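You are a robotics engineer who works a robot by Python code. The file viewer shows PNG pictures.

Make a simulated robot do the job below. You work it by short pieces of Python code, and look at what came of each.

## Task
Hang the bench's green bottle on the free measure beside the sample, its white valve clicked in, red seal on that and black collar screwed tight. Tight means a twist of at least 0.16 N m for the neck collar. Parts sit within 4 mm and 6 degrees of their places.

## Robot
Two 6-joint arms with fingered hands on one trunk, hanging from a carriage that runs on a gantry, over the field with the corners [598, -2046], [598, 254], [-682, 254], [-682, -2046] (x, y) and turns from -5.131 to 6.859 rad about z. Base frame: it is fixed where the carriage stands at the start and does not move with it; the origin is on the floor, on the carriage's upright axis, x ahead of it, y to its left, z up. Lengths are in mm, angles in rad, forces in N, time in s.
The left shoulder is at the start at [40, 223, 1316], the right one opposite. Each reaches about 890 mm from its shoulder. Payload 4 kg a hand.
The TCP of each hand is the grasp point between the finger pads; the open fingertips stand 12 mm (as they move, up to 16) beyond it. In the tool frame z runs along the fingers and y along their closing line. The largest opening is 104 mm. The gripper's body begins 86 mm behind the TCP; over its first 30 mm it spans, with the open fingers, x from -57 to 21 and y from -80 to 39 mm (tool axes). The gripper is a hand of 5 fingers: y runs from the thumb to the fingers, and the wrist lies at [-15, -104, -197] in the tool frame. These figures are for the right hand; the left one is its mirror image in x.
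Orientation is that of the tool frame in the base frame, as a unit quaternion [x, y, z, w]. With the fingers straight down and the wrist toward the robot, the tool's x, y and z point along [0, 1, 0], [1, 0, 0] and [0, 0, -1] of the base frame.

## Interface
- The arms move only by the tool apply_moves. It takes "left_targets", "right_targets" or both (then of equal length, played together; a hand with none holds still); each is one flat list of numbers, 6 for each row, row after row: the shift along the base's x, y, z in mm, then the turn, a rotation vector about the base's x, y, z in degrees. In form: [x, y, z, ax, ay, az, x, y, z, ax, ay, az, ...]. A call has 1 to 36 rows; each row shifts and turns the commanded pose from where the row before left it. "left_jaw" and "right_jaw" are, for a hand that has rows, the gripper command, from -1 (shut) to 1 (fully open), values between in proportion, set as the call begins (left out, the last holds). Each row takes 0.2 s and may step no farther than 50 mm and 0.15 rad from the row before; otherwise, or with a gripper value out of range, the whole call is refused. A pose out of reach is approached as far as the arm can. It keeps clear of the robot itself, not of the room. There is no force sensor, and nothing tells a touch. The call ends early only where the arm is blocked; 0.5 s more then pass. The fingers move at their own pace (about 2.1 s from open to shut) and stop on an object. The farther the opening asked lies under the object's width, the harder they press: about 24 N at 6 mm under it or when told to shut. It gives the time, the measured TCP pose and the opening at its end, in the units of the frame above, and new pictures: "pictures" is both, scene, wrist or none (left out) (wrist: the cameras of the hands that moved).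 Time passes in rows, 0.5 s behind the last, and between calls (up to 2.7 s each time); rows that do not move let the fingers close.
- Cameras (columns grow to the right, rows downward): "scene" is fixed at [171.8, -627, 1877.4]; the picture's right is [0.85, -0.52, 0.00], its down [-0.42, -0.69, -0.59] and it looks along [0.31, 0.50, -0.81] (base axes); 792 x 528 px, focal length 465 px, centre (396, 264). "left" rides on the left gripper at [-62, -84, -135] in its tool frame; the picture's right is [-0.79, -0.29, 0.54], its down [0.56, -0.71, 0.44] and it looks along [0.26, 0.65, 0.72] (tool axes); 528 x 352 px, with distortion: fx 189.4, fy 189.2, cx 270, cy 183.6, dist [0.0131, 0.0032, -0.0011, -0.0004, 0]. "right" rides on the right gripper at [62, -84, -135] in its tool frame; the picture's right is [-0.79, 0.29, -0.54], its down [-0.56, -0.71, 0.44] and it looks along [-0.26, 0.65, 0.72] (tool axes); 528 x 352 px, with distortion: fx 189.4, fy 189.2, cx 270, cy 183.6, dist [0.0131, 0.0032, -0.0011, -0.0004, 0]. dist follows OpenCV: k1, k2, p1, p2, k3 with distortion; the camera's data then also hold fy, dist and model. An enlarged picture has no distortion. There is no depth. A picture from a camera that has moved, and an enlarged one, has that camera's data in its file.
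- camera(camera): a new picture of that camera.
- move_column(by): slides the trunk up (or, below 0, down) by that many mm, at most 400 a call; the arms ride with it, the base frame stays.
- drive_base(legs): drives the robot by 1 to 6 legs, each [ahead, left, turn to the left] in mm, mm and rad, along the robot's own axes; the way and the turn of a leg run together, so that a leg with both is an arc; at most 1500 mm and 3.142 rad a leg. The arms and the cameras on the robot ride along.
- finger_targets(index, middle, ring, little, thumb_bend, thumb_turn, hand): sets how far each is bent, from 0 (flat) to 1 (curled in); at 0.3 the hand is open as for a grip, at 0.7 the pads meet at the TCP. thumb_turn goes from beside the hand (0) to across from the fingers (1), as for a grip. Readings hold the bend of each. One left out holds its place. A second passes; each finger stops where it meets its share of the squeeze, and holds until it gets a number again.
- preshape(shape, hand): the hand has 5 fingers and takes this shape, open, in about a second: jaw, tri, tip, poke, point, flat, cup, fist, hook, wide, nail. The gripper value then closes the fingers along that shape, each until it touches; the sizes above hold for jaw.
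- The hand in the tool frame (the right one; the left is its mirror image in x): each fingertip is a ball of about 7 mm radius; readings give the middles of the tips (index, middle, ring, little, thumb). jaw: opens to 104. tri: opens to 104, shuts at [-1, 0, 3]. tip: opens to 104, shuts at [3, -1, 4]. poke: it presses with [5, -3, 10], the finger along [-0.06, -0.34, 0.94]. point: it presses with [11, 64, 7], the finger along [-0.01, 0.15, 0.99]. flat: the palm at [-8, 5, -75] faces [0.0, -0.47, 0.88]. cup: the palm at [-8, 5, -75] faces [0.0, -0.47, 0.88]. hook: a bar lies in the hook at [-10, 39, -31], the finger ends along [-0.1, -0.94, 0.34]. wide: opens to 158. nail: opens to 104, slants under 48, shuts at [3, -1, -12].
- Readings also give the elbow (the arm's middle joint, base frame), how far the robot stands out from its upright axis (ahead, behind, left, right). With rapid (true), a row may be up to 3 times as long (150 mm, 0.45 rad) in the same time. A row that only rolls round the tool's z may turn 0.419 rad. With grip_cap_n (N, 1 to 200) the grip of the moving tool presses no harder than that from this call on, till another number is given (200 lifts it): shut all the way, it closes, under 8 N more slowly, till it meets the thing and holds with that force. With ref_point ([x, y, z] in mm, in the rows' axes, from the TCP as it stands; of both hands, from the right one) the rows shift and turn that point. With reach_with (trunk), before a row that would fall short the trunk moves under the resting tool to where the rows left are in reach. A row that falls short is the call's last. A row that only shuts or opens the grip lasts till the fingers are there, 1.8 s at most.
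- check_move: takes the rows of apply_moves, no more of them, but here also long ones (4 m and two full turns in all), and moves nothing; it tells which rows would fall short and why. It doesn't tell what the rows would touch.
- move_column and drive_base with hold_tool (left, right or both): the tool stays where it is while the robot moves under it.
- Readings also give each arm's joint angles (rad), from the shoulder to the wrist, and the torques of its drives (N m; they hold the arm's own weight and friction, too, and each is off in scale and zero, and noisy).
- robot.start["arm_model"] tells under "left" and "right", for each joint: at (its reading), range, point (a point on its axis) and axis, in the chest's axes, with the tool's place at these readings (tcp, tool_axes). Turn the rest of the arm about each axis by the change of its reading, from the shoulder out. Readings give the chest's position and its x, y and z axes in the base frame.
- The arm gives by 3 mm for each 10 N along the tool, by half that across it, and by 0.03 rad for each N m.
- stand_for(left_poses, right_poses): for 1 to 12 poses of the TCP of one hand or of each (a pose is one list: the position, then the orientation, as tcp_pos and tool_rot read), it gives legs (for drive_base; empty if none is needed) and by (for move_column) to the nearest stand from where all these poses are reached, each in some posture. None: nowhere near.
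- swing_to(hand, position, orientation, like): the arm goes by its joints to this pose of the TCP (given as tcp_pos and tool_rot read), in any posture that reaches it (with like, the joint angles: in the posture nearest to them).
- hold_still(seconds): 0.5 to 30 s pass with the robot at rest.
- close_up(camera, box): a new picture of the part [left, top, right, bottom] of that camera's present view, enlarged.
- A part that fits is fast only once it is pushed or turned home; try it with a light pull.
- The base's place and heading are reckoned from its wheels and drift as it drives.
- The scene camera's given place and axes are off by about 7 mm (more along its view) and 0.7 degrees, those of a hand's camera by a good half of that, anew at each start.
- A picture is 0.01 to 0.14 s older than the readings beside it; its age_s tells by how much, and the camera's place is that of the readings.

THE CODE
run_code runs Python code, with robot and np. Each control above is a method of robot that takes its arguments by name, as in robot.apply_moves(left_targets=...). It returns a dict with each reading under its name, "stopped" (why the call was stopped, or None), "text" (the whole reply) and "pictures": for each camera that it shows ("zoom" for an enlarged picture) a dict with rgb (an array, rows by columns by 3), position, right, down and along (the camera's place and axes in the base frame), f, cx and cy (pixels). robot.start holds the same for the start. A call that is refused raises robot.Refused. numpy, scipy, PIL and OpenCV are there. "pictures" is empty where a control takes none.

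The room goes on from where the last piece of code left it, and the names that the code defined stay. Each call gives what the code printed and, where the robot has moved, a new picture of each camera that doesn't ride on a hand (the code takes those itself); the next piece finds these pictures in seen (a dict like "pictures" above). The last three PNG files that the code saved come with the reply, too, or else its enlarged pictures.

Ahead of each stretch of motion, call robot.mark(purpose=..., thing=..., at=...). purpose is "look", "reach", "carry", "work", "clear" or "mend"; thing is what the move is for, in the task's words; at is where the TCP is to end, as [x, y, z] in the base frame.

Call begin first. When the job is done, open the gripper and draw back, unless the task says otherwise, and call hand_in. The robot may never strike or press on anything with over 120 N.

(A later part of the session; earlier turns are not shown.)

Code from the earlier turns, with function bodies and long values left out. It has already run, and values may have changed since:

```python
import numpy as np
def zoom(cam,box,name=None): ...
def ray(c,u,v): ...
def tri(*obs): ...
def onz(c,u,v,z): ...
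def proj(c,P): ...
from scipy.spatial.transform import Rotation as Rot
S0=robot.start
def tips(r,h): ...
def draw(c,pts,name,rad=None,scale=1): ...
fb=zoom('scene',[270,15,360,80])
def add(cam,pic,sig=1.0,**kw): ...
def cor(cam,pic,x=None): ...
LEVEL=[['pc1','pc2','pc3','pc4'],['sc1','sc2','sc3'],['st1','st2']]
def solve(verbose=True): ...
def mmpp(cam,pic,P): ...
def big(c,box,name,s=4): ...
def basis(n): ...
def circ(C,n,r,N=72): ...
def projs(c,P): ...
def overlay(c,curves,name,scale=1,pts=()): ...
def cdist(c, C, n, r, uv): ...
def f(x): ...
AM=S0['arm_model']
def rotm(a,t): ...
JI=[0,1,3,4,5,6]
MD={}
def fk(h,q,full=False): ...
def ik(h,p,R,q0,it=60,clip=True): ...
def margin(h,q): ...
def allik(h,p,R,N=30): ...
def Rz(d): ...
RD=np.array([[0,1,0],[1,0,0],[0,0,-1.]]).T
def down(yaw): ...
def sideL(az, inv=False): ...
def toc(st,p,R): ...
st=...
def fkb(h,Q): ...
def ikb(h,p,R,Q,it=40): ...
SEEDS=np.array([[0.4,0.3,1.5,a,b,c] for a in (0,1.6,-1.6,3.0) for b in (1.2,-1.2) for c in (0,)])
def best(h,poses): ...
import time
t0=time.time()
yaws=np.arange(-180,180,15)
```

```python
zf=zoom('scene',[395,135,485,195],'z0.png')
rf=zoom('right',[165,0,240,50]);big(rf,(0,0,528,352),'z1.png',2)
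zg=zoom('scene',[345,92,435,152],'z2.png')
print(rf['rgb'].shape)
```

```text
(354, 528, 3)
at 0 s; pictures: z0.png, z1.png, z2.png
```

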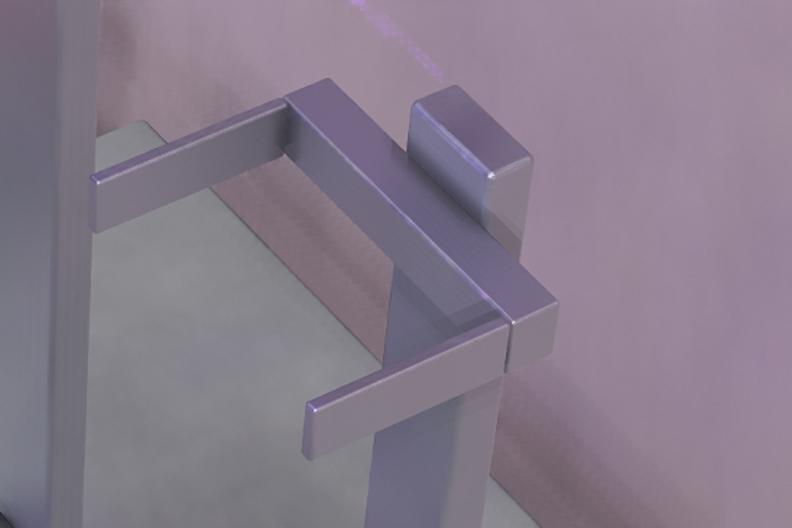

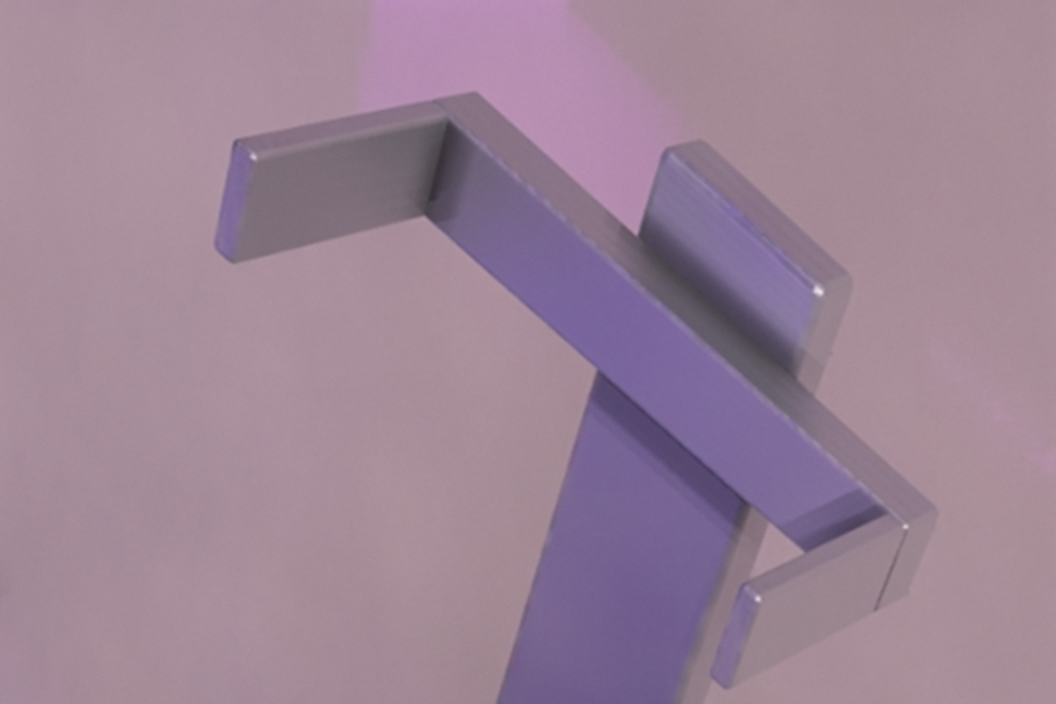

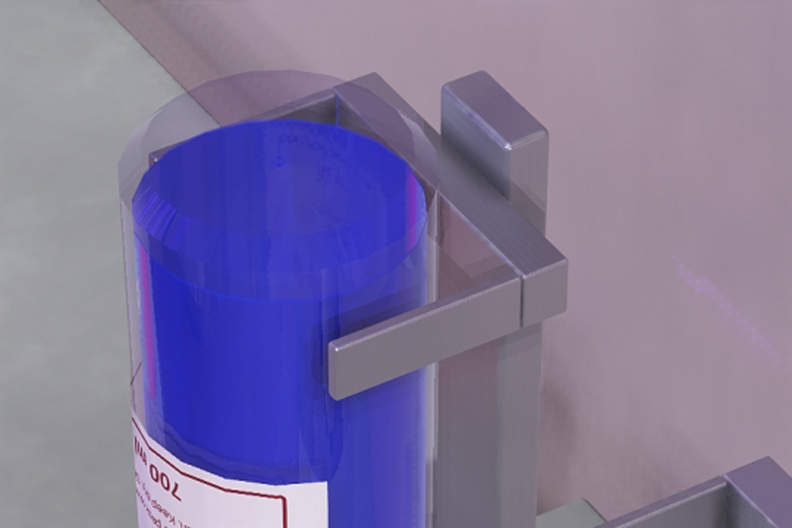

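```python
add('scene',zf,1.5,fL=(97,181),fLb=(95,233),fR=(314,406),fRb=(311,460),fRk=(513,324),fLk=(329,78),pR=(492,176))
add('right',rf,0.8,fL=(127,78.5),fLb=(117,131),fR=(379,299),fRb=(364,344),fRk=(453,263),fLk=(238,46),pR=(409.5,145.5))
LEVEL+= [['fL','fR','fRk','fLk'],['fLb','fRb']]
np.set_printoptions(precision=1);solve()
```

```text
scene [1.68, -4.13, 6.98, 0.53, 0.67, 0.16]
right [0.65, 0.55, -1.32, 0.05, -0.28, -0.14]
left [0.09, 1.42, -1.41, -0.48, 0.21, 0.43]
bl1 [583.7 -25.7 976.8]
bl3 [627.8 -67.6 982.8]
btop [ 538.7 -240.5 1075.6]
collar [ 449.2 -538.4  834.2]
fL [ 594.4   -5.7 1245.7]
fLb [ 593.9   -6.1 1231.1]
fLk [ 661.5   -2.9 1245.7]
fR [ 594.4  -93.9 1245.7]
fRb [ 594.   -94.6 1230.9]
fRk [ 648.1  -94.5 1245.6]
pR [ 663.7  -63.1 1258.5]
pc1 [ 483.8 -325.9  810.8]
pc2 [ 406.6 -326.6  810.8]
pc3 [ 405.7 -522.9  810.8]
pc4 [ 483.6 -523.5  810.8]
peg1 [ 446.4 -358.9  819.1]
peg2 [ 445.8 -424.2  820.4]
post [ 671.1  -45.9 1255.3]
sc1 [ 526.8 -125.   812.4]
sc2 [ 702.9 -126.1  812.4]
sc3 [527.4 210.9 812.4]
seal [ 354.2 -418.1  808.5]
spike [ 607.   -45.9 1014.8]
st1 [556.1 -46.9 873.7]
st2 [630.5 -89.7 873.7]
valve [ 441.5 -256.2  836.2]
big scene rt [-6.6 -2.3]
at 0 s; pictures: none, as the robot has not moved
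```

```python
np.set_printoptions(precision=2)
def runs(h,poses,mm=0.03):
    Q,mg=best(h,poses);bestr=(0,0,None)
    # longest chain of continuous solutions
    n=len(poses);L=np.zeros(mg.shape,int)
    for i in range(n):
        for j in range(mg.shape[1]):
            if mg[i,j]>mm:
                L[i,j]=1
                if i:
                    c=(np.abs(Q[i-1]-Q[i,j]).max(1)<0.6)&(L[i-1]>0)
                    if c.any():L[i,j]=1+L[i-1][c].max()
                if L[i,j]>bestr[0]:bestr=(L[i,j],i,Q[i,j])
    return bestr
yaws=np.arange(-150,170,10);azs=np.arange(-130,0,10)
t0=time.time()
for dz in (-250,-330,-400):
  for dx in (400,480,560,640):
    for dy in (-60,-130,-200):
        L,i,q=runs('right',[(np.array([dx,dy,dz]),down(y)) for y in yaws])
        Q,mg=best('left',[(np.array([dx,dy,dz-160]),sideL(a)) for a in azs]);s=''.join('#' if m>0.03 else '.' for m in mg.max(1))
        Q,mg=best('left',[(np.array([dx,dy,dz-160]),sideL(a,True)) for a in azs]);s2=''.join('#' if m>0.03 else '.' for m in mg.max(1))
        print(dz,dx,dy,'R',(yaws[i-L+1],yaws[i]) if L else None,s,s2)
print(time.time()-t0)
```

```text
-250 400 -60 R None ######....... .....#######.
-250 400 -130 R (np.int64(40), np.int64(60)) ####......... ....######...
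-250 400 -200 R (np.int64(50), np.int64(80)) ##........... ....###......
-250 480 -60 R (np.int64(50), np.int64(60)) ######....... .....#######.
-250 480 -130 R (np.int64(30), np.int64(70)) #####........ .....#####...
-250 480 -200 R (np.int64(40), np.int64(80)) .##.......... ......##.....
-250 560 -60 R (np.int64(40), np.int64(90)) ..#####...... .......######
-250 560 -130 R (np.int64(30), np.int64(80)) ..###........ .......####..
-250 560 -200 R (np.int64(-20), np.int64(50)) ...#......... ........##...
-250 640 -60 R (np.int64(40), np.int64(110)) ....#####.... .........####
-250 640 -130 R (np.int64(0), np.int64(90)) .....###..... .........###.
-250 640 -200 R (np.int64(-90), np.int64(80)) ............. ..........#..
-330 400 -60 R (np.int64(50), np.int64(70)) #########.... .....#######.
-330 400 -130 R (np.int64(30), np.int64(80)) #####........ .....######..
-330 400 -200 R (np.int64(10), np.int64(70)) .##.......... ......###....
-330 480 -60 R (np.int64(50), np.int64(90)) ..#######.... .......######
-330 480 -130 R (np.int64(30), np.int64(90)) ..#####...... .......####..
-330 480 -200 R (np.int64(0), np.int64(60)) ...##........ ........##...
-330 560 -60 R (np.int64(40), np.int64(110)) ....#####.... .........####
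-330 560 -130 R (np.int64(30), np.int64(100)) .....###..... .........###.
-330 560 -200 R (np.int64(-20), np.int64(80)) ............. ..........#..
-330 640 -60 R (np.int64(40), np.int64(100)) ............. ...........##
-330 640 -130 R (np.int64(0), np.int64(110)) ............. .............
-330 640 -200 R (np.int64(-110), np.int64(100)) ............. .............
-400 400 -60 R (np.int64(50), np.int64(90)) ..#######.... .......######
-400 400 -130 R (np.int64(30), np.int64(100)) ...#####..... .......#####.
-400 400 -200 R (np.int64(10), np.int64(80)) .....#....... ........##...
-400 480 -60 R (np.int64(40), np.int64(110)) .....###..... .........####
-400 480 -130 R (np.int64(30), np.int64(100)) ............. .........####
-400 480 -200 R (np.int64(-10), np.int64(80)) ............. .............
-400 560 -60 R (np.int64(40), np.int64(140)) ............. ............#
-400 560 -130 R (np.int64(30), np.int64(150)) ............. .............
-400 560 -200 R (np.int64(-40), np.int64(100)) ............. .............
-400 640 -60 R (np.int64(30), np.int64(90)) ............. .............
-400 640 -130 R (np.int64(-10), np.int64(90)) ............. .............
-400 640 -200 R (np.int64(-100), np.int64(90)) ............. .............
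7.4119789600372314
at 0 s; pictures: none, as the robot has not moved
```

```python
yaws=np.arange(-130,150,10);azs=np.arange(-120,-30,5)
t0=time.time();res=[]
def Ry(d): return Rot.from_euler('y',d,degrees=True).as_matrix()
def Rx(d): return Rot.from_euler('x',d,degrees=True).as_matrix()
for dz in (-180,-230,-280,-330):
  for dx in (560,600,640,680):
    for dy in (-120,-150,-180,-210):
        Q,mg=best('left',[(np.array([dx,dy,dz-135])+sideL(a)[:,2]*15,sideL(a)) for a in azs]);m=mg.max(1)
        if m.max()<0.02: continue
        o=[]
        for b in (-15,0,15):
            L,i,q=runs('right',[(np.array([dx,dy,dz]),down(y)@Ry(b)) for y in yaws],0.02)
            o.append((int(yaws[i-L+1]),int(yaws[i])) if L else None)
        print(dz,dx,dy,'R',o,'L',azs[m>0.02][[0,-1]],round(m.max(),2))
print(time.time()-t0)
```

```text
-180 560 -120 R [(50, 90), (30, 70), (40, 60)] L [-120  -85] 0.18
-180 560 -150 R [(40, 90), (20, 70), (40, 60)] L [-120  -95] 0.14
-180 560 -180 R [(40, 90), (30, 70), (-10, 10)] L [-120 -105] 0.09
-180 560 -210 R [(30, 90), (30, 70), (-20, 10)] L [-120 -115] 0.03
-180 600 -120 R [(50, 100), (30, 80), (30, 70)] L [-120  -85] 0.19
-180 600 -150 R [(40, 100), (20, 80), (-20, 30)] L [-115  -90] 0.12
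-180 600 -180 R [(40, 100), (20, 80), (-30, 30)] L [-115 -100] 0.08
-180 640 -120 R [(50, 110), (30, 110), (-10, 60)] L [-110  -80] 0.19
-180 640 -150 R [(40, 110), (20, 110), (-30, 60)] L [-105  -85] 0.12
-180 640 -180 R [(-10, 80), (-80, 60), (-50, 60)] L [-105  -95] 0.1
-180 640 -210 R [(-70, 80), (-80, 60), (-100, 50)] L [-100 -100] 0.05
-180 680 -120 R [(20, 120), (-10, 90), (-30, 60)] L [-95 -80] 0.15
-180 680 -150 R [(0, 120), (-40, 90), (-50, 60)] L [-95 -85] 0.13
-180 680 -180 R [(-70, 100), (-90, 90), (-120, 60)] L [-90 -90] 0.08
-230 560 -120 R [(50, 100), (30, 80), (30, 70)] L [-120  -85] 0.18
-230 560 -150 R [(40, 100), (20, 80), (-10, 30)] L [-120  -90] 0.15
-230 560 -180 R [(40, 100), (20, 80), (-20, 40)] L [-115 -100] 0.08
-230 560 -210 R [(30, 100), (-30, 40), (-40, 40)] L [-115 -110] 0.05
-230 600 -120 R [(50, 110), (30, 90), (30, 90)] L [-110  -80] 0.18
-230 600 -150 R [(40, 110), (20, 90), (-20, 50)] L [-110  -90] 0.15
-230 600 -180 R [(10, 80), (-20, 60), (-30, 50)] L [-105  -95] 0.08
-230 640 -120 R [(50, 130), (30, 110), (-10, 80)] L [-100  -80] 0.18
-230 640 -150 R [(40, 130), (-10, 80), (-30, 80)] L [-95 -85] 0.11
-230 640 -180 R [(-10, 90), (-90, 80), (-50, 80)] L [-90 -90] 0.09
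-230 680 -120 R [(20, 120), (-10, 90), (-30, 60)] L [-85 -55] 0.18
-230 680 -150 R [(0, 120), (-90, 90), (-50, 60)] L [-80 -60] 0.12
-280 560 -120 R [(50, 110), (30, 90), (0, 50)] L [-110  -80] 0.19
-280 560 -150 R [(40, 110), (20, 90), (-10, 50)] L [-110  -90] 0.15
-280 560 -180 R [(40, 110), (-10, 60), (-30, 50)] L [-105  -95] 0.09
-280 560 -210 R [(0, 90), (-30, 60), (-40, 50)] L [-100 -100] 0.03
-280 600 -120 R [(50, 120), (30, 110), (-10, 70)] L [-100  -75] 0.2
-280 600 -150 R [(40, 120), (0, 80), (-20, 70)] L [-95 -80] 0.12
-280 600 -180 R [(10, 90), (-20, 70), (-40, 60)] L [-90 -85] 0.1
-280 640 -120 R [(50, 130), (10, 110), (-20, 80)] L [-85 -55] 0.17
-280 640 -150 R [(20, 110), (-10, 110), (-30, 80)] L [-75 -60] 0.12
-330 560 -120 R [(50, 120), (30, 100), (0, 70)] L [-95 -55] 0.18
-330 560 -150 R [(40, 120), (20, 100), (-10, 70)] L [-90 -55] 0.12
-330 560 -180 R [(20, 100), (-10, 80), (-30, 70)] L [-85 -65] 0.09
-330 600 -120 R [(50, 140), (30, 130), (-10, 100)] L [-80 -60] 0.17
13.587265729904175
at 0 s; pictures: none, as the robot has not moved
```

```python
def chain(h,poses,q0):
    out=[];q=q0
    for p,R in poses:
        q,ok=ik(h,p,R,q,clip=False);out.append(np.r_[q,margin(h,q) if ok else -9])
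    return np.array(out)
for dz,dx,dy in [(-230,675,-160),(-220,660,-170),(-200,680,-170)]:
    print('==',dz,dx,dy)
    Q,mg=best('right',[(np.array([dx,dy,dz]),down(0))]);print('sols',np.unique(np.round(Q[0][mg[0]>0],2),axis=0))
    for q0 in np.unique(np.round(Q[0][mg[0]>0],1),axis=0):
        ys=np.arange(0,121,10);a=chain('right',[(np.array([dx,dy,dz]),down(y)) for y in ys],q0)
        ys2=np.arange(0,-121,-10);b=chain('right',[(np.array([dx,dy,dz]),down(y)) for y in ys2],q0)
        print(np.c_[np.r_[ys2[::-1],ys[1:]],np.r_[b[::-1],a[1:]]][::2])
    azs=np.arange(-100,-45,5)
    Q,mg=best('left',[(np.array([dx,dy,dz-135])+sideL(a)[:,2]*15,sideL(a)) for a in azs])
    for a,q,m in zip(azs,Q,mg):
        if m.max()>0: print('L',a,np.unique(np.round(q[m>0],2),axis=0).tolist())
```

```text
== -230 675 -160
sols [[ 0.84 -0.26  1.39 -0.26 -1.59  0.05]]
[[-120.      1.55   -0.3    -0.14   -0.39   -1.92    2.44   -9.  ]
 [-100.      1.53   -0.33   -0.14   -0.56   -1.73    2.1    -9.  ]
 [ -80.      1.12   -0.36    0.66   -0.82   -1.83    1.52    0.04]
 [ -60.      0.98   -0.37    0.95   -0.84   -1.71    1.11    0.03]
 [ -40.      0.89   -0.36    1.16   -0.73   -1.61    0.73    0.04]
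 [ -20.      0.84   -0.33    1.3    -0.52   -1.56    0.37    0.08]
 [   0.      0.84   -0.26    1.39   -0.26   -1.59    0.05    0.14]
 [  20.      0.86   -0.18    1.4     0.04   -1.64   -0.24    0.23]
 [  40.      0.91   -0.09    1.34    0.31   -1.71   -0.51    0.3 ]
 [  60.      1.     -0.04    1.18    0.53   -1.78   -0.8     0.23]
 [  80.      1.14   -0.01    0.91    0.66   -1.85   -1.13    0.16]
 [ 100.      1.27   -0.02    0.65    0.67   -1.94   -1.48   -9.  ]
 [ 120.      1.27   -0.04    0.65    0.61   -2.14   -1.78   -9.  ]]
L -80 [[0.77, -0.32, 0.5, 1.84, -0.53, -0.57], [0.86, -0.3, 0.29, 2.04, -0.58, -0.76]]
L -75 [[0.66, -0.36, 0.67, 1.74, -0.43, -0.49]]
L -70 [[0.61, -0.38, 0.75, 1.77, -0.34, -0.54]]
L -65 [[0.58, -0.39, 0.77, 1.95, -0.27, -0.73]]
L -60 [[0.59, -0.38, 0.66, 2.47, -0.29, -1.24]]
== -220 660 -170
sols [[ 0.82 -0.25  1.47 -0.25 -1.65  0.02]]
[[-120.      1.64   -0.3    -0.29   -0.38   -1.84    2.44   -9.  ]
 [-100.      1.25   -0.33    0.45   -0.72   -1.97    1.88    0.04]
 [ -80.      1.06   -0.36    0.81   -0.86   -1.88    1.43    0.04]
 [ -60.      0.94   -0.37    1.06   -0.86   -1.75    1.05    0.03]
 [ -40.      0.86   -0.36    1.25   -0.74   -1.65    0.68    0.04]
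 [ -20.      0.82   -0.32    1.39   -0.52   -1.62    0.33    0.08]
 [   0.      0.82   -0.25    1.47   -0.25   -1.65    0.02    0.15]
 [  20.      0.84   -0.16    1.49    0.05   -1.71   -0.24    0.24]
 [  40.      0.89   -0.08    1.43    0.33   -1.77   -0.49    0.23]
 [  60.      0.97   -0.02    1.29    0.56   -1.85   -0.77    0.16]
 [  80.      1.09    0.01    1.05    0.69   -1.93   -1.08    0.08]
 [ 100.      1.29   -0.      0.64    0.69   -1.96   -1.48    0.05]
 [ 120.      1.28   -0.03    0.67    0.64   -2.17   -1.77   -9.  ]]
L -90 [[0.86, -0.3, 0.37, 1.77, -0.69, -0.5]]
L -85 [[0.68, -0.35, 0.69, 1.54, -0.58, -0.3], [0.98, -0.29, 0.08, 2.09, -0.68, -0.83]]
L -80 [[0.61, -0.39, 0.8, 1.47, -0.5, -0.25]]
== -200 680 -170
sols [[ 0.9  -0.23  1.38 -0.23 -1.64  0.04]]
[[-120.      1.32   -0.29    0.4    -0.53   -2.19    2.26   -9.  ]
 [-100.      1.31   -0.32    0.4    -0.69   -1.99    1.89   -9.  ]
 [ -80.      1.18   -0.34    0.65   -0.81   -1.85    1.48    0.06]
 [ -60.      1.04   -0.35    0.94   -0.82   -1.74    1.08    0.05]
 [ -40.      0.95   -0.34    1.15   -0.7    -1.65    0.7     0.06]
 [ -20.      0.91   -0.3     1.3    -0.49   -1.62    0.36    0.1 ]
 [   0.      0.9    -0.23    1.38   -0.23   -1.64    0.04    0.17]
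 [  20.      0.92   -0.15    1.39    0.06   -1.69   -0.23    0.25]
 [  40.      0.98   -0.07    1.32    0.34   -1.75   -0.5     0.26]
 [  60.      1.07   -0.02    1.15    0.55   -1.81   -0.78    0.19]
 [  80.      1.21    0.01    0.86    0.67   -1.87   -1.13    0.14]
 [ 100.      1.3    -0.      0.69    0.69   -2.01   -1.45   -9.  ]
 [ 120.      1.3    -0.03    0.69    0.64   -2.19   -1.75   -9.  ]]
L -85 [[0.78, -0.34, 0.58, 1.6, -0.57, -0.32], [0.98, -0.3, 0.19, 1.97, -0.63, -0.68]]
L -80 [[0.68, -0.38, 0.74, 1.48, -0.48, -0.23]]
at 0 s; pictures: none, as the robot has not moved
```

```python
from scipy.spatial.transform import Slerp
st=np.array([-133,-86,1316,0.])
def sols(h,p,R):
    Q,mg=best(h,[toc(st,p,R)]);return [(np.round(q,2).tolist(),round(margin(h,q),2)) for q in np.unique(np.round(Q[0][mg[0]>0],2),axis=0)]
BOT=np.array([538.7,-240.6,0]);SP=np.array([607,-46.5,0])
for a in (-80,-75,-70,-65):
    print('L',a,sols('left',BOT+[0,0,939]+15*sideL(a)[:,2],sideL(a)),'pre',sols('left',BOT+[0,0,939]-70*sideL(a)[:,2],sideL(a)))
for a in (-30,-20,-10,0,10):
    print('H',a,sols('left',SP+[0,0,1128]+15*sideL(a,1)[:,2],sideL(a,1)),'pre',sols('left',SP+[-70,0,1175]+15*sideL(a,1)[:,2],sideL(a,1)))
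for y in (0,30,55,80):
    print('yaw',y,'valve',sols('right',[441,-256,832],down(y)),'seal',sols('right',[354,-418,810],down(y)))
    print('    collar',sols('right',[449,-535,826],Rx(19.6)@down(y)),'top',sols('right',BOT+[0,0,1110],down(y)))
```

```text
L -80 [] pre [([0.49, -0.24, 1.0, 1.45, -0.62, -0.11], np.float64(0.16)), ([0.56, -0.27, 0.51, -1.11, 0.67, 2.31], np.float64(0.13))]
L -75 [([0.68, -0.33, 0.6, 1.87, -0.46, -0.61], np.float64(0.07))] pre [([0.41, -0.29, 1.11, 1.36, -0.54, -0.06], np.float64(0.11)), ([0.47, -0.31, 0.64, -1.09, 0.57, 2.28], np.float64(0.09))]
L -70 [([0.62, -0.36, 0.69, 1.91, -0.37, -0.67], np.float64(0.04))] pre [([0.35, -0.34, 1.19, 1.29, -0.45, -0.04], np.float64(0.06)), ([0.4, -0.35, 0.74, -1.04, 0.48, 2.2], np.float64(0.05))]
L -65 [([0.59, -0.36, 0.69, 2.12, -0.32, -0.89], np.float64(0.04))] pre [([0.29, -0.39, 1.24, 1.24, -0.37, -0.04], np.float64(0.01))]
H -30 [([0.83, -0.02, 1.15, 1.38, -1.19, -2.7], np.float64(0.3)), ([0.88, -0.0, 0.66, -1.56, 1.17, -0.03], np.float64(0.4))] pre [([0.64, -0.05, 1.63, 1.25, -1.27, -2.4], np.float64(0.35)), ([0.68, 0.01, 1.2, -1.69, 1.19, 0.33], np.float64(0.41))]
H -20 [([0.72, -0.09, 1.33, 1.18, -1.05, -2.57], np.float64(0.31)), ([0.76, -0.04, 0.89, -1.65, 0.97, 0.09], np.float64(0.36))] pre [([0.57, -0.15, 1.75, 1.01, -1.18, -2.32], np.float64(0.25)), ([0.6, -0.02, 1.35, -1.82, 1.04, 0.44], np.float64(0.38))]
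H -10 [([0.64, -0.18, 1.45, 0.95, -0.92, -2.46], np.float64(0.22)), ([0.68, -0.08, 1.04, -1.78, 0.79, 0.2], np.float64(0.32))] pre [([0.51, -0.28, 1.82, 0.76, -1.11, -2.28], np.float64(0.12)), ([0.53, -0.06, 1.47, -2.01, 0.9, 0.57], np.float64(0.34))]
H 0 [([0.59, -0.29, 1.5, 0.69, -0.79, -2.36], np.float64(0.11)), ([0.61, -0.13, 1.15, -1.95, 0.62, 0.33], np.float64(0.27))] pre [([0.48, -0.12, 1.57, -2.24, 0.78, 0.71], np.float64(0.28))]
H 10 [([0.56, -0.4, 1.49, 0.4, -0.64, -2.25], np.float64(0.0)), ([0.58, -0.18, 1.22, -2.2, 0.47, 0.53], np.float64(0.22))] pre [([0.44, -0.2, 1.65, -2.53, 0.7, 0.88], np.float64(0.2))]
yaw 0 valve [([0.27, -0.25, 1.47, -0.26, -1.1, 0.03], np.float64(0.15))] seal [([0.0, 0.2, 1.75, 0.17, -1.11, 0.04], np.float64(0.6))]
    collar [([0.42, 0.52, 1.11, 0.95, -1.03, -0.23], np.float64(0.92)), ([0.47, 0.61, 0.69, -1.88, 0.92, 2.45], np.float64(0.55))] top [([0.87, -0.28, 1.41, -0.27, -1.64, 0.04], np.float64(0.12))]
yaw 30 valve [([0.33, -0.12, 1.49, 0.2, -1.25, -0.53], np.float64(0.28)), ([0.34, 0.16, 1.33, -2.63, 1.13, 2.52], np.float64(0.23))] seal [([0.06, 0.35, 1.71, 0.66, -1.18, -0.51], np.float64(0.75)), ([0.08, 0.57, 1.39, -2.14, 0.99, 2.38], np.float64(0.62))]
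    collar [([0.75, 0.54, 0.54, 1.27, -1.23, -1.13], np.float64(0.51))] top [([0.91, -0.15, 1.4, 0.17, -1.73, -0.36], np.float64(0.25)), ([0.92, 0.12, 1.27, -2.72, 1.63, 2.69], np.float64(0.14))]
yaw 55 valve [([0.43, -0.03, 1.38, 0.49, -1.42, -0.93], np.float64(0.37)), ([0.45, 0.18, 1.11, -2.4, 1.26, 2.01], np.float64(0.46))] seal [([0.18, 0.41, 1.57, 0.94, -1.37, -0.96], np.float64(0.64)), ([0.21, 0.54, 1.19, -1.98, 1.23, 1.84], np.float64(0.78))]
    collar [] top [([1.0, -0.06, 1.26, 0.48, -1.81, -0.69], np.float64(0.2)), ([1.02, 0.15, 1.01, -2.5, 1.66, 2.25], np.float64(0.35))]
yaw 80 valve [([0.58, 0.0, 1.15, 0.64, -1.6, -1.34], np.float64(0.4)), ([0.61, 0.18, 0.84, -2.35, 1.45, 1.55], np.float64(0.51))] seal [([0.34, 0.39, 1.37, 1.01, -1.63, -1.4], np.float64(0.38)), ([0.38, 0.5, 0.97, -2.03, 1.5, 1.39], np.float64(0.51))]
    collar [] top [([1.16, -0.02, 0.95, 0.66, -1.89, -1.09], np.float64(0.12)), ([1.2, 0.14, 0.63, -2.43, 1.74, 1.77], np.float64(0.27))]
at 0 s; pictures: none, as the robot has not moved
```

```python
LAST=S0
def pose(h,r=None):
    r=r or LAST;return np.array(r[h+'_tcp_pos'],float),Rot.from_quat(r[h+'_tool_rot']).as_matrix()
def row(a,b): return list(b[0]-a[0])+list(Rot.from_matrix(b[1]@a[1].T).as_rotvec(degrees=True))
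def rows(ps): return [float(x) for a,b in zip(ps[:-1],ps[1:]) for x in row(a,b)]
sh=np.array([123,90,0.])
a=-75;Rg=sideL(a);G=BOT+[0,0,939]+15*Rg[:,2]
r=robot.check_move(left_targets=rows([pose('left'),(G-85*Rg[:,2]+sh+[-40,0,50],Rg),(G-85*Rg[:,2]+sh,Rg),(G+sh,Rg),(G+sh+[0,0,60],Rg)]));print(r['text'])
r=robot.check_move(right_targets=rows([pose('right'),(np.array([330,-330,1080])+sh,down(30)),(BOT+[0,0,1078]+sh,down(80)),(BOT+[0,0,1078]+sh,down(0)),(BOT+[0,0,1078]+sh,down(-60))]));print(r['text'])
q=lambda R:Rot.from_matrix(R).as_quat().tolist()
r=robot.stand_for(left_poses=[list(G)+q(Rg),list(SP+[0,0,1128]+15*sideL(-15,1)[:,2])+q(sideL(-15,1))],right_poses=[list(BOT+[0,0,1078])+q(down(y)) for y in (-40,0,40,80)]);print(r['text'])
```

```text
left hand would fall short: row 1, 2, 3, 4 (row 1: the arm would meet the robot's body; short by 149.0 mm and 0.419 rad; no clear posture reaches the last pose from here; with reach_with the robot looks for a place from which the rows are in reach)
left fingertips at the last pose, as now bent (base frame): [[722.0, -152.0, 1010.0], [724.0, -153.0, 989.0], [723.0, -149.0, 968.0], [714.0, -132.0, 944.0], [609.0, -181.0, 999.0]]
right hand would fall short: row 1, 2, 3, 4 (row 1: joint 5 at its end (1 is at the shoulder); short by 325.0 mm and 0.471 rad; another posture of the arm reaches the last pose; with reach_with the robot looks for a place from which the rows are in reach)
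right fingertips at the last pose, as now bent (base frame): [[701.0, -194.0, 1076.0], [683.0, -205.0, 1075.0], [665.0, -216.0, 1079.0], [642.0, -224.0, 1097.0], [633.0, -98.0, 1077.0]]
legs: None
by: None
at 0 s; pictures: scene
```

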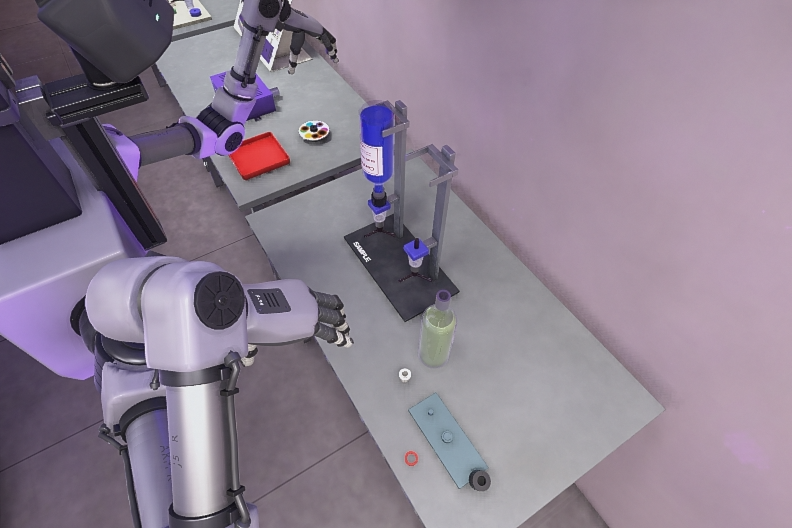

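```python
import re
CH=np.array(S0['chest position'])
qL0=np.array(S0['left_joint angles'])[JI]
def probe(qs):
    ps=[pose('left')]+[(fk('left',q)[0]+CH,fk('left',q)[1]) for q in qs]
    t=robot.check_move(left_targets=rows(ps))['text']
    m=re.search(r'\(row (\d+): ([^;]*);',t)
    return (int(m.group(1))-1,m.group(2)) if m else (None,t.split('\n')[0])
t0=time.time()
for q1 in (0.1,0.4,0.6,0.8,1.0,1.2):
  for q4 in (0.7,1.4):
    a=np.array([q1,0.2,q4,0.5,-1.2,0.]);b=a.copy();b[1]=-0.4
    qs=list(np.linspace(qL0,a,6)[1:])+list(np.linspace(a,b,31)[1:])
    i,why=probe(qs);print(q1,q4,None if i is None else qs[i],why)
print(time.time()-t0)
```

```text
0.1 0.7 [ 0.1  -0.22  0.7   0.5  -1.2   0.  ] the arm would meet the robot's body
0.1 1.4 [ 0.1  -0.22  1.4   0.5  -1.2   0.  ] the arm would meet the robot's body
0.4 0.7 [ 0.4  -0.24  0.7   0.5  -1.2   0.  ] the arm would meet the robot's body
0.4 1.4 [ 0.4  -0.24  1.4   0.5  -1.2   0.  ] the arm would meet the robot's body
0.6 0.7 [ 0.6  -0.32  0.7   0.5  -1.2   0.  ] the arm would meet the robot's body
0.6 1.4 [ 0.6  -0.32  1.4   0.5  -1.2   0.  ] the arm would meet the robot's body
0.8 0.7 [ 0.8  -0.38  0.7   0.5  -1.2   0.  ] the arm would meet the robot's body
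0.8 1.4 [ 0.8  -0.38  1.4   0.5  -1.2   0.  ] the arm would meet the robot's body
1.0 0.7 None every row is in reach
1.0 1.4 None every row is in reach
1.2 0.7 None every row is in reach
1.2 1.4 None every row is in reach
3.707413911819458
at 0 s; pictures: scene
```

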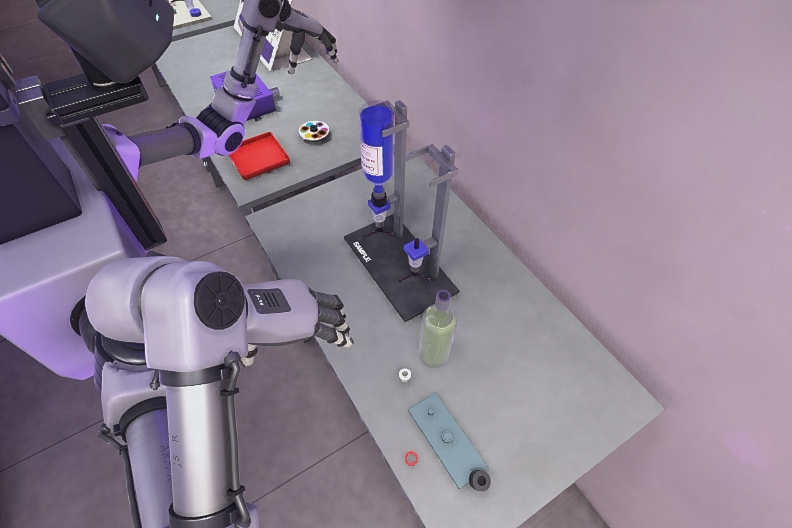

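```python
def lim2(q1): return np.interp(q1,[0.1,0.4,0.6,0.8,1.0],[-0.19,-0.21,-0.29,-0.35,-0.39])
_ikb=ikb
def ikb(h,p,R,Q,it=40):
    Q,mg=_ikb(h,p,R,Q,it);return Q,np.minimum(mg,Q[:,1]-lim2(Q[:,0]))
def margin(h,q): r=MD[h]['rng'];return min(np.minimum(q-r[:,0],r[:,1]-q).min(),q[1]-lim2(q[0]))
yaws=np.arange(-100,150,10);azs=np.arange(-120,-30,5)
t0=time.time()
for dz in (-150,-190,-230,-280):
  for dx in (600,640,670,700):
    for dy in (-70,-100,-130,-160):
        Q,mg=best('left',[(np.array([dx,dy,dz-135])+sideL(a)[:,2]*15,sideL(a)) for a in azs]);m=np.where((Q[:,:,4]<0)&(Q[:,:,2]>0.55),mg,-9).max(1)
        Q,mg=best('left',[(np.array([dx,dy,dz-135])-sideL(a)[:,2]*50,sideL(a)) for a in azs]);m=np.minimum(m,np.where(Q[:,:,4]<0,mg,-9).max(1))
        if m.max()<0.01: continue
        o=[]
        for b in (0,15,25):
            L,i,q=runs('right',[(np.array([dx,dy,dz]),down(y)@Ry(b)) for y in yaws],0.02)
            o.append((int(yaws[i-L+1]),int(yaws[i]),'+' if q[4]>0 else '-') if L else None)
        print(dz,dx,dy,'R',o,'L',azs[m>0.01][[0,-1]],round(m.max(),2))
print(time.time()-t0)
```

```text
-150 600 -70 R [(40, 80, '+'), (40, 70, '+'), (40, 80, '+')] L [-120 -105] 0.17
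-150 600 -100 R [(30, 70, '+'), (30, 70, '+'), (0, 30, '-')] L [-120 -110] 0.13
-150 600 -130 R [(30, 70, '+'), (30, 60, '+'), (-10, 30, '-')] L [-115 -115] 0.04
-150 640 -70 R [(40, 110, '+'), (10, 80, '-'), (0, 70, '-')] L [-110  -95] 0.17
-150 640 -100 R [(30, 110, '+'), (0, 60, '-'), (-10, 70, '-')] L [-110 -100] 0.13
-150 640 -130 R [(30, 110, '+'), (-10, 50, '-'), (-20, 50, '-')] L [-110 -105] 0.1
-150 640 -160 R [(20, 90, '+'), (-30, 50, '-'), (-30, 50, '-')] L [-110 -110] 0.07
-150 670 -70 R [(30, 90, '-'), (0, 70, '-'), (0, 60, '-')] L [-105  -90] 0.2
-150 670 -100 R [(10, 90, '-'), (-10, 70, '-'), (-10, 60, '-')] L [-105  -95] 0.16
-150 670 -130 R [(-10, 100, '-'), (-20, 70, '-'), (-30, 60, '-')] L [-100 -100] 0.07
-150 670 -160 R [(-40, 90, '-'), (-40, 70, '-'), (-40, 50, '-')] L [-100 -100] 0.05
-150 700 -70 R [(20, 80, '-'), (-90, -30, '+'), (-10, 40, '-')] L [-95 -85] 0.17
-150 700 -100 R [(0, 80, '-'), (-20, 50, '-'), (-20, 40, '-')] L [-95 -85] 0.14
-150 700 -130 R [(-20, 80, '-'), (-40, 50, '-'), (-40, 40, '-')] L [-90 -90] 0.05
-150 700 -160 R [(-80, 80, '-'), (-70, 50, '-'), (-50, 40, '-')] L [-90 -90] 0.03
-190 600 -70 R [(40, 90, '+'), (30, 80, '+'), (10, 50, '-')] L [-115 -100] 0.16
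-190 600 -100 R [(30, 80, '+'), (30, 80, '+'), (0, 40, '-')] L [-115 -105] 0.12
-190 600 -130 R [(30, 80, '+'), (0, 40, '-'), (-10, 40, '-')] L [-110 -110] 0.03
-190 640 -70 R [(40, 110, '+'), (20, 80, '-'), (10, 70, '-')] L [-105  -95] 0.16
-190 640 -100 R [(30, 110, '+'), (0, 80, '-'), (0, 70, '-')] L [-105  -95] 0.12
-190 640 -130 R [(30, 110, '+'), (-10, 70, '-'), (-20, 70, '-')] L [-105 -100] 0.1
-190 670 -70 R [(30, 90, '-'), (10, 70, '-'), (0, 60, '-')] L [-100  -85] 0.2
-190 670 -100 R [(20, 100, '-'), (0, 70, '-'), (-10, 60, '-')] L [-95 -90] 0.1
-190 670 -130 R [(0, 100, '-'), (-20, 70, '-'), (-20, 60, '-')] L [-95 -95] 0.07
-190 700 -70 R [(20, 80, '-'), (0, 50, '-'), (-10, 40, '-')] L [-90 -80] 0.17
-190 700 -100 R [(0, 80, '-'), (-100, -40, '+'), (-20, 40, '-')] L [-85 -80] 0.08
-190 700 -130 R [(-20, 80, '-'), (-30, 50, '-'), (-30, 40, '-')] L [-85 -85] 0.07
-230 600 -70 R [(40, 100, '+'), (30, 100, '+'), (30, 80, '+')] L [-110 -100] 0.16
-230 600 -100 R [(30, 90, '+'), (30, 100, '+'), (30, 80, '+')] L [-110 -105] 0.12
-230 600 -130 R [(30, 90, '+'), (30, 80, '+'), (0, 50, '-')] L [-105 -105] 0.03
-230 600 -160 R [(20, 90, '+'), (-10, 50, '-'), (-20, 50, '-')] L [-105 -105] 0.01
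-230 640 -70 R [(40, 110, '+'), (20, 80, '-'), (10, 70, '-')] L [-100  -90] 0.16
-230 640 -100 R [(30, 110, '+'), (10, 80, '-'), (0, 70, '-')] L [-100  -90] 0.14
-230 640 -130 R [(30, 110, '+'), (0, 80, '-'), (-10, 70, '-')] L [-95 -95] 0.05
-230 670 -70 R [(30, 90, '-'), (10, 70, '-'), (0, 60, '-')] L [-90 -80] 0.14
-230 670 -100 R [(20, 100, '-'), (0, 70, '-'), (-10, 60, '-')] L [-90 -85] 0.12
-230 670 -130 R [(0, 100, '-'), (-10, 70, '-'), (-20, 50, '-')] L [-85 -85] 0.04
-230 700 -70 R [(-70, -10, '+'), (-90, -30, '+'), (-10, 40, '-')] L [-80 -70] 0.13
-230 700 -100 R [(10, 80, '-'), (-100, -40, '+'), (-20, 40, '-')] L [-75 -75] 0.05
-280 600 -70 R [(40, 130, '+'), (30, 100, '+'), (20, 80, '-')] L [-100  -90] 0.14
-280 600 -100 R [(30, 110, '+'), (30, 100, '+'), (10, 70, '-')] L [-100  -95] 0.11
-280 600 -130 R [(30, 100, '+'), (30, 100, '+'), (0, 70, '-')] L [-95 -95] 0.02
-280 640 -70 R [(40, 100, '+'), (20, 80, '+'), (10, 70, '-')] L [-85 -80] 0.09
-280 640 -100 R [(30, 110, '+'), (10, 80, '-'), (0, 70, '-')] L [-85 -80] 0.08
-280 670 -70 R [(30, 90, '-'), (10, 70, '-'), (0, 50, '-')] L [-75 -70] 0.1
20.675809621810913
at 0 s; pictures: none, as the robot has not moved
```

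```python
def sols(h,p,R):
    Q,mg=best(h,[toc(st,p,R)]);return [(np.round(q,2).tolist(),float(round(margin(h,q),2))) for q in np.unique(np.round(Q[0][mg[0]>0],2),axis=0)]
def mkst(psi,dx,dy,z): p=BOT-Rz(psi)@[dx,dy,0];return np.array([p[0],p[1],z,psi])
st=mkst(17,640,-110,1316);print(st)
H=943
for a in (-85,-80,-75,-70):
    print('L',a,sols('left',BOT+[0,0,H]+15*sideL(a)[:,2],sideL(a)),'pre',sols('left',BOT+[0,0,H]-65*sideL(a)[:,2],sideL(a)))
for a in (-30,-20,-10,0,10):
    print('H',a,sols('left',SP+[0,0,1124]+15*sideL(a,1)[:,2],sideL(a,1)),'pre',sols('left',SP+[-70,0,1170]+15*sideL(a,1)[:,2],sideL(a,1)))
for y in (20,35,45,60,90,120,135):
    print('yaw',y,'valve',sols('right',[441,-256,832],down(y)),'seal',sols('right',[354,-418,810],down(y)))
    print('    collar',sols('right',[449,-535,826],Rx(19.6)@down(y)),'top',sols('right',BOT+[0,0,1078],down(y)))
```

```text
[-105.5  -322.52 1316.     17.  ]
L -85 [] pre []
L -80 [([0.71, -0.22, 0.64, 1.58, -0.89, -0.27], 0.1)] pre [([0.68, -0.09, 0.72, 1.61, -0.99, -0.2], 0.22)]
L -75 [([0.6, -0.25, 0.83, 1.49, -0.8, -0.18], 0.04), ([0.71, -0.27, 0.24, -1.18, 0.84, 2.3], 0.05)] pre [([0.55, -0.12, 0.96, 1.52, -0.89, -0.08], 0.15), ([0.62, -0.14, 0.43, -1.27, 0.93, 2.49], 0.16)]
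L -70 [] pre [([0.45, -0.15, 1.11, 1.44, -0.81, -0.01], 0.08), ([0.5, -0.16, 0.63, -1.29, 0.83, 2.54], 0.09)]
H -30 [] pre [([0.92, 0.11, 1.11, 1.62, -1.52, -2.68], 0.32), ([0.97, 0.09, 0.61, -1.52, 1.54, 0.02], 0.47)]
H -20 [([1.11, 0.04, 0.6, 1.55, -1.33, -3.0], 0.0)] pre [([0.78, 0.08, 1.36, 1.5, -1.35, -2.55], 0.42), ([0.83, 0.09, 0.9, -1.55, 1.35, 0.16], 0.45)]
H -10 [([0.88, -0.0, 1.03, 1.4, -1.14, -2.76], 0.24), ([0.94, 0.01, 0.52, -1.52, 1.13, -0.11], 0.39)] pre [([0.68, 0.03, 1.54, 1.31, -1.22, -2.43], 0.34), ([0.72, 0.07, 1.1, -1.63, 1.16, 0.27], 0.4)]
H 0 [([0.77, -0.07, 1.24, 1.2, -0.99, -2.61], 0.27), ([0.81, -0.02, 0.78, -1.6, 0.93, 0.02], 0.33)] pre [([0.6, -0.06, 1.67, 1.07, -1.11, -2.33], 0.23), ([0.63, 0.04, 1.26, -1.76, 0.99, 0.39], 0.34)]
H 10 [([0.69, -0.16, 1.36, 0.96, -0.85, -2.48], 0.16), ([0.72, -0.06, 0.94, -1.72, 0.74, 0.14], 0.27)] pre [([0.55, -0.18, 1.75, 0.81, -1.03, -2.26], 0.09), ([0.57, 0.0, 1.39, -1.94, 0.84, 0.53], 0.28)]
yaw 20 valve [] seal [([-0.2, -0.16, 1.98, -0.08, -1.14, -0.13], 0.03)]
    collar [([-0.14, 0.56, 1.79, 0.83, -0.83, 0.08], 0.72), ([-0.11, 0.71, 1.42, -1.83, 0.67, 2.76], 0.24)] top []
yaw 35 valve [] seal [([-0.18, -0.05, 2.0, 0.16, -1.21, -0.35], 0.14), ([-0.17, 0.4, 1.86, -2.61, 1.03, 2.9], 0.1)]
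    collar [([-0.11, 0.64, 1.72, 1.14, -0.84, -0.32], 0.79), ([-0.07, 0.68, 1.3, -1.58, 0.78, 2.28], 0.72)] top [([0.76, -0.34, 1.53, -0.15, -1.66, -0.22], -0.0)]
yaw 45 valve [([0.24, -0.01, 1.5, -2.84, 1.17, 2.62], 0.02)] seal [([-0.16, 0.02, 2.0, 0.32, -1.26, -0.48], 0.21), ([-0.15, 0.42, 1.8, -2.45, 1.04, 2.68], 0.32)]
    collar [([-0.07, 0.67, 1.66, 1.33, -0.89, -0.59], 0.85), ([-0.02, 0.67, 1.22, -1.49, 0.89, 2.03], 0.86)] top [([0.78, -0.29, 1.52, 0.0, -1.71, -0.35], 0.05), ([0.78, 0.02, 1.45, -2.83, 1.65, 2.76], 0.03)]
yaw 60 valve [([0.29, 0.03, 1.4, -2.66, 1.22, 2.33], 0.2)] seal [([-0.11, 0.11, 1.97, 0.53, -1.36, -0.69], 0.3), ([-0.1, 0.43, 1.7, -2.26, 1.11, 2.34], 0.6)]
    collar [([0.02, 0.68, 1.54, 1.52, -1.05, -0.95], 0.87), ([0.07, 0.65, 1.09, -1.43, 1.09, 1.73], 0.84)] top [([0.82, -0.22, 1.48, 0.22, -1.77, -0.53], 0.13), ([0.83, 0.06, 1.33, -2.66, 1.66, 2.52], 0.2)]
yaw 90 valve [([0.43, -0.17, 1.38, 0.45, -1.57, -1.17], 0.05), ([0.45, 0.06, 1.13, -2.46, 1.42, 1.8], 0.29)] seal [([0.02, 0.2, 1.85, 0.8, -1.61, -1.12], 0.39), ([0.05, 0.41, 1.5, -2.1, 1.4, 1.78], 0.6)]
    collar [([0.25, 0.62, 1.27, 1.58, -1.47, -1.5], 0.54), ([0.31, 0.6, 0.8, -1.55, 1.49, 1.21], 0.52)] top [([0.95, -0.12, 1.27, 0.55, -1.9, -0.91], 0.11), ([0.97, 0.08, 1.0, -2.46, 1.75, 2.01], 0.26)]
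yaw 120 valve [([0.62, -0.15, 1.07, 0.53, -1.77, -1.62], 0.15), ([0.65, 0.04, 0.8, -2.49, 1.63, 1.3], 0.34)] seal [([0.19, 0.15, 1.67, 0.83, -1.92, -1.56], 0.09), ([0.21, 0.34, 1.32, -2.19, 1.74, 1.31], 0.27)]
    collar [([0.48, 0.52, 1.02, 1.38, -1.84, -1.99], 0.17), ([0.55, 0.56, 0.52, -1.87, 1.79, 0.7], 0.22)] top [([1.21, 0.06, 0.51, -2.47, 1.86, 1.44], 0.15)]
yaw 135 valve [([0.73, -0.16, 0.87, 0.49, -1.83, -1.86], 0.17), ([0.77, 0.02, 0.6, -2.57, 1.69, 1.04], 0.29)] seal [([0.29, 0.3, 1.25, -2.29, 1.89, 1.07], 0.12)]
    collar [([0.57, 0.46, 0.93, 1.22, -1.98, -2.25], 0.03), ([0.64, 0.53, 0.43, -2.06, 1.87, 0.45], 0.14)] top [([1.41, -0.12, 0.33, 0.62, -1.93, -1.77], 0.08), ([1.43, -0.12, 0.27, 0.62, -1.9, -1.79], 0.11)]
at 0 s; pictures: none, as the robot has not moved
```

```python
st=mkst(17,640,-106,1316);print(st)
def emu(p,R):
    a,b=toc(st,p,R);return a+CH,b
def tow(p,R): return Rz(st[3])@p+st[:3],Rz(st[3])@R
a=-77;Rg=sideL(a);G=BOT+[0,0,H]+15*Rg[:,2]
qpre,_=ik('left',*toc(st,G-80*Rg[:,2]+[-30,0,0],Rg),[0.6,-0.1,0.9,1.5,-0.9,-0.1]);print(qpre)
path=[tow(*fk('left',q)) for q in np.linspace(qL0,qpre,8)[1:]]
for p,R in path: print(p,R[:,2])
path+=[(G-80*Rg[:,2],Rg),(G,Rg),(G+[-20,0,60],Rg)]
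qa,_=ik('left',*toc(st,G+[-20,0,60],Rg),qpre)
Rh=sideL(-5,1);Ph=SP+[0,0,1124]+15*Rh[:,2]
qb,_=ik('left',*toc(st,Ph+[-110,-20,45],Rh),[0.64,0,1.6,1.2,-1.15,-2.4]);print(qa,qb)
rollp=[tow(*fk('left',q)) for q in np.linspace(qa,qb,9)[1:]]
for p,R in rollp: print('roll',p,'neck',p-15*R[:,2]-141*R[:,0],'base',p-15*R[:,2]+139*R[:,0],'y',R[:,1])
path+=rollp+[(Ph+[0,0,45],Rh),(Ph,Rh)]
print(robot.check_move(left_targets=rows([pose('left')]+[emu(*x) for x in path]))['text'])
qR0=np.array(S0['right_joint angles'])[JI]
qv,_=ik('right',*toc(st,[400,-300,960],down(80)),[0.45,0.06,1.13,-2.46,1.42,1.8]);print(qv)
for q in np.linspace(qR0,qv,9):
    p,R=tow(*fk('right',q));print(p,R[:,2])
```

```text
[-104.33 -326.35 1316.     17.  ]
[ 0.45 -0.1   1.11  1.48 -0.95 -0.  ]
[ 392.75  199.94 1172.75] [ 0.03 -0.16 -0.99]
[ 433.63  135.44 1116.79] [ 0.05 -0.35 -0.93]
[ 461.76   65.29 1068.53] [ 0.06 -0.55 -0.83]
[ 479.33   -4.8  1029.23] [ 0.07 -0.74 -0.67]
[489.15 -70.12 997.61] [ 0.09 -0.88 -0.46]
[ 493.66 -127.8   970.34] [ 0.14 -0.96 -0.23]
[ 494.08 -177.27  943.  ] [ 0.22 -0.97  0.  ]
[ 0.46 -0.3   1.24  1.19 -0.91  0.18] [ 0.52 -0.03  1.82  1.15 -1.2  -2.3 ]
roll [ 520.04 -233.95 1013.67] neck [ 480.52 -259.74 1147.38] base [ 551.44 -180.46  888.38] y [0.93 0.18 0.31]
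roll [ 519.64 -210.32 1024.49] neck [ 448.76 -271.84 1130.78] base [ 579.43 -124.4   931.82] y [0.82 0.05 0.57]
roll [ 520.65 -184.59 1037.43] neck [ 427.99 -271.68 1100.16] base [598.15 -77.68 991.49] y [ 0.64 -0.14  0.75]
roll [ 522.35 -157.62 1054.19] neck [ 420.73 -256.05 1063.72] base [ 604.25  -44.59 1062.05] y [ 0.44 -0.38  0.82]
roll [ 523.6  -130.79 1075.87] neck [ 427.12 -224.34 1030.65] base [ 596.06  -27.69 1136.42] y [ 0.24 -0.61  0.75]
roll [ 523.1  -105.78 1102.76] neck [ 444.94 -178.72 1009.62] base [ 573.79  -27.36 1206.81] y [ 0.07 -0.81  0.58]
roll [ 519.56  -84.29 1134.28] neck [ 470.03 -123.92 1007.46] base [ 539.57  -41.63 1265.91] y [-0.05 -0.95  0.31]
roll [ 511.94  -67.81 1169.  ] neck [ 497.   -66.5 1028. ] base [ 497.   -66.5 1308. ] y [-0.09 -1.   -0.  ]
left hand would fall short: row 10, 11, 12 (row 10: the arm would meet the robot's body; short by 30.0 mm and 0.0 rad; another posture of the arm reaches the last pose; with reach_with the robot looks for a place from which the rows are in reach)
left fingertips at the last pose, as now bent (base frame): [[757.0, -1.0, 1113.0], [757.0, -2.0, 1134.0], [754.0, 0.0, 1155.0], [738.0, 10.0, 1179.0], [800.0, 108.0, 1124.0]]
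[ 0.36  0.16  1.71 -2.41  1.7   2.25]
[ 194.11 -562.03 1339.53] [-0. -0. -1.]
[ 252.85 -518.61 1345.6 ] [-0.05  0.44 -0.9 ]
[ 318.61 -482.28 1345.78] [ 0.05  0.78 -0.63]
[ 386.46 -457.32 1328.19] [ 0.29  0.9  -0.33]
[ 445.49 -440.83 1283.31] [ 0.6   0.78 -0.19]
[ 481.86 -424.46 1210.89] [ 0.81  0.51 -0.29]
[ 485.39 -398.78 1121.85] [ 0.79  0.21 -0.58]
[ 455.19 -357.59 1033.29] [ 0.48  0.02 -0.88]
[ 400. -300.  960.] [-0.  0. -1.]
at 0 s; pictures: scene
```

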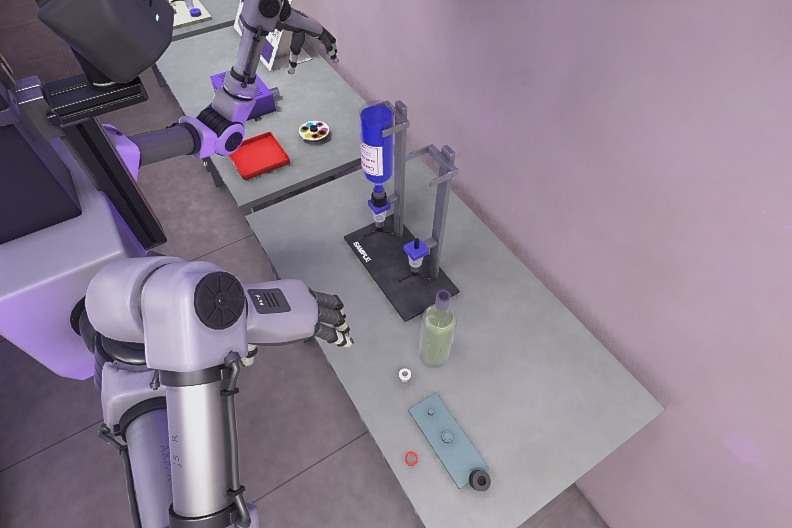

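```python
Fb=cor('scene',fb);pL,RL=pose('left')
def ontool(c,u,v,p0,R,x):
    p,d=ray(c,u,v);pt=R.T@(p-p0);dt=R.T@d;return pt+dt*(x-pt[0])/dt[0]
for n,uv,x in [('iMCP',(455,135),-16),('iPIP',(518,272),-19),('iDIP',(549,341),-18),('itip',(565,370),-11),('tbase',(260,130),0),('tMCP',(248,296),-10),('tIP',(225,403),-8),('ttip',(207,461),0)]:
    print(n,ontool(Fb,*uv,pL,RL,x))
l2=zoom('left',[100,110,340,330]);big(l2,(0,0,528,352),'z0.png',2)
zl=zoom('scene',[215,0,365,100],'z1.png')
```

```text
iMCP [-16.    28.86 -81.43]
iPIP [-19.    42.82 -37.35]
iDIP [-18.    51.15 -12.46]
itip [-11.    58.77   2.69]
tbase [  0.   -24.8  -90.03]
tMCP [-10.   -40.49 -49.35]
tIP [ -8.   -52.64 -18.44]
ttip [  0.   -58.81   2.53]
at 0 s; pictures: z0.png, z1.png
```

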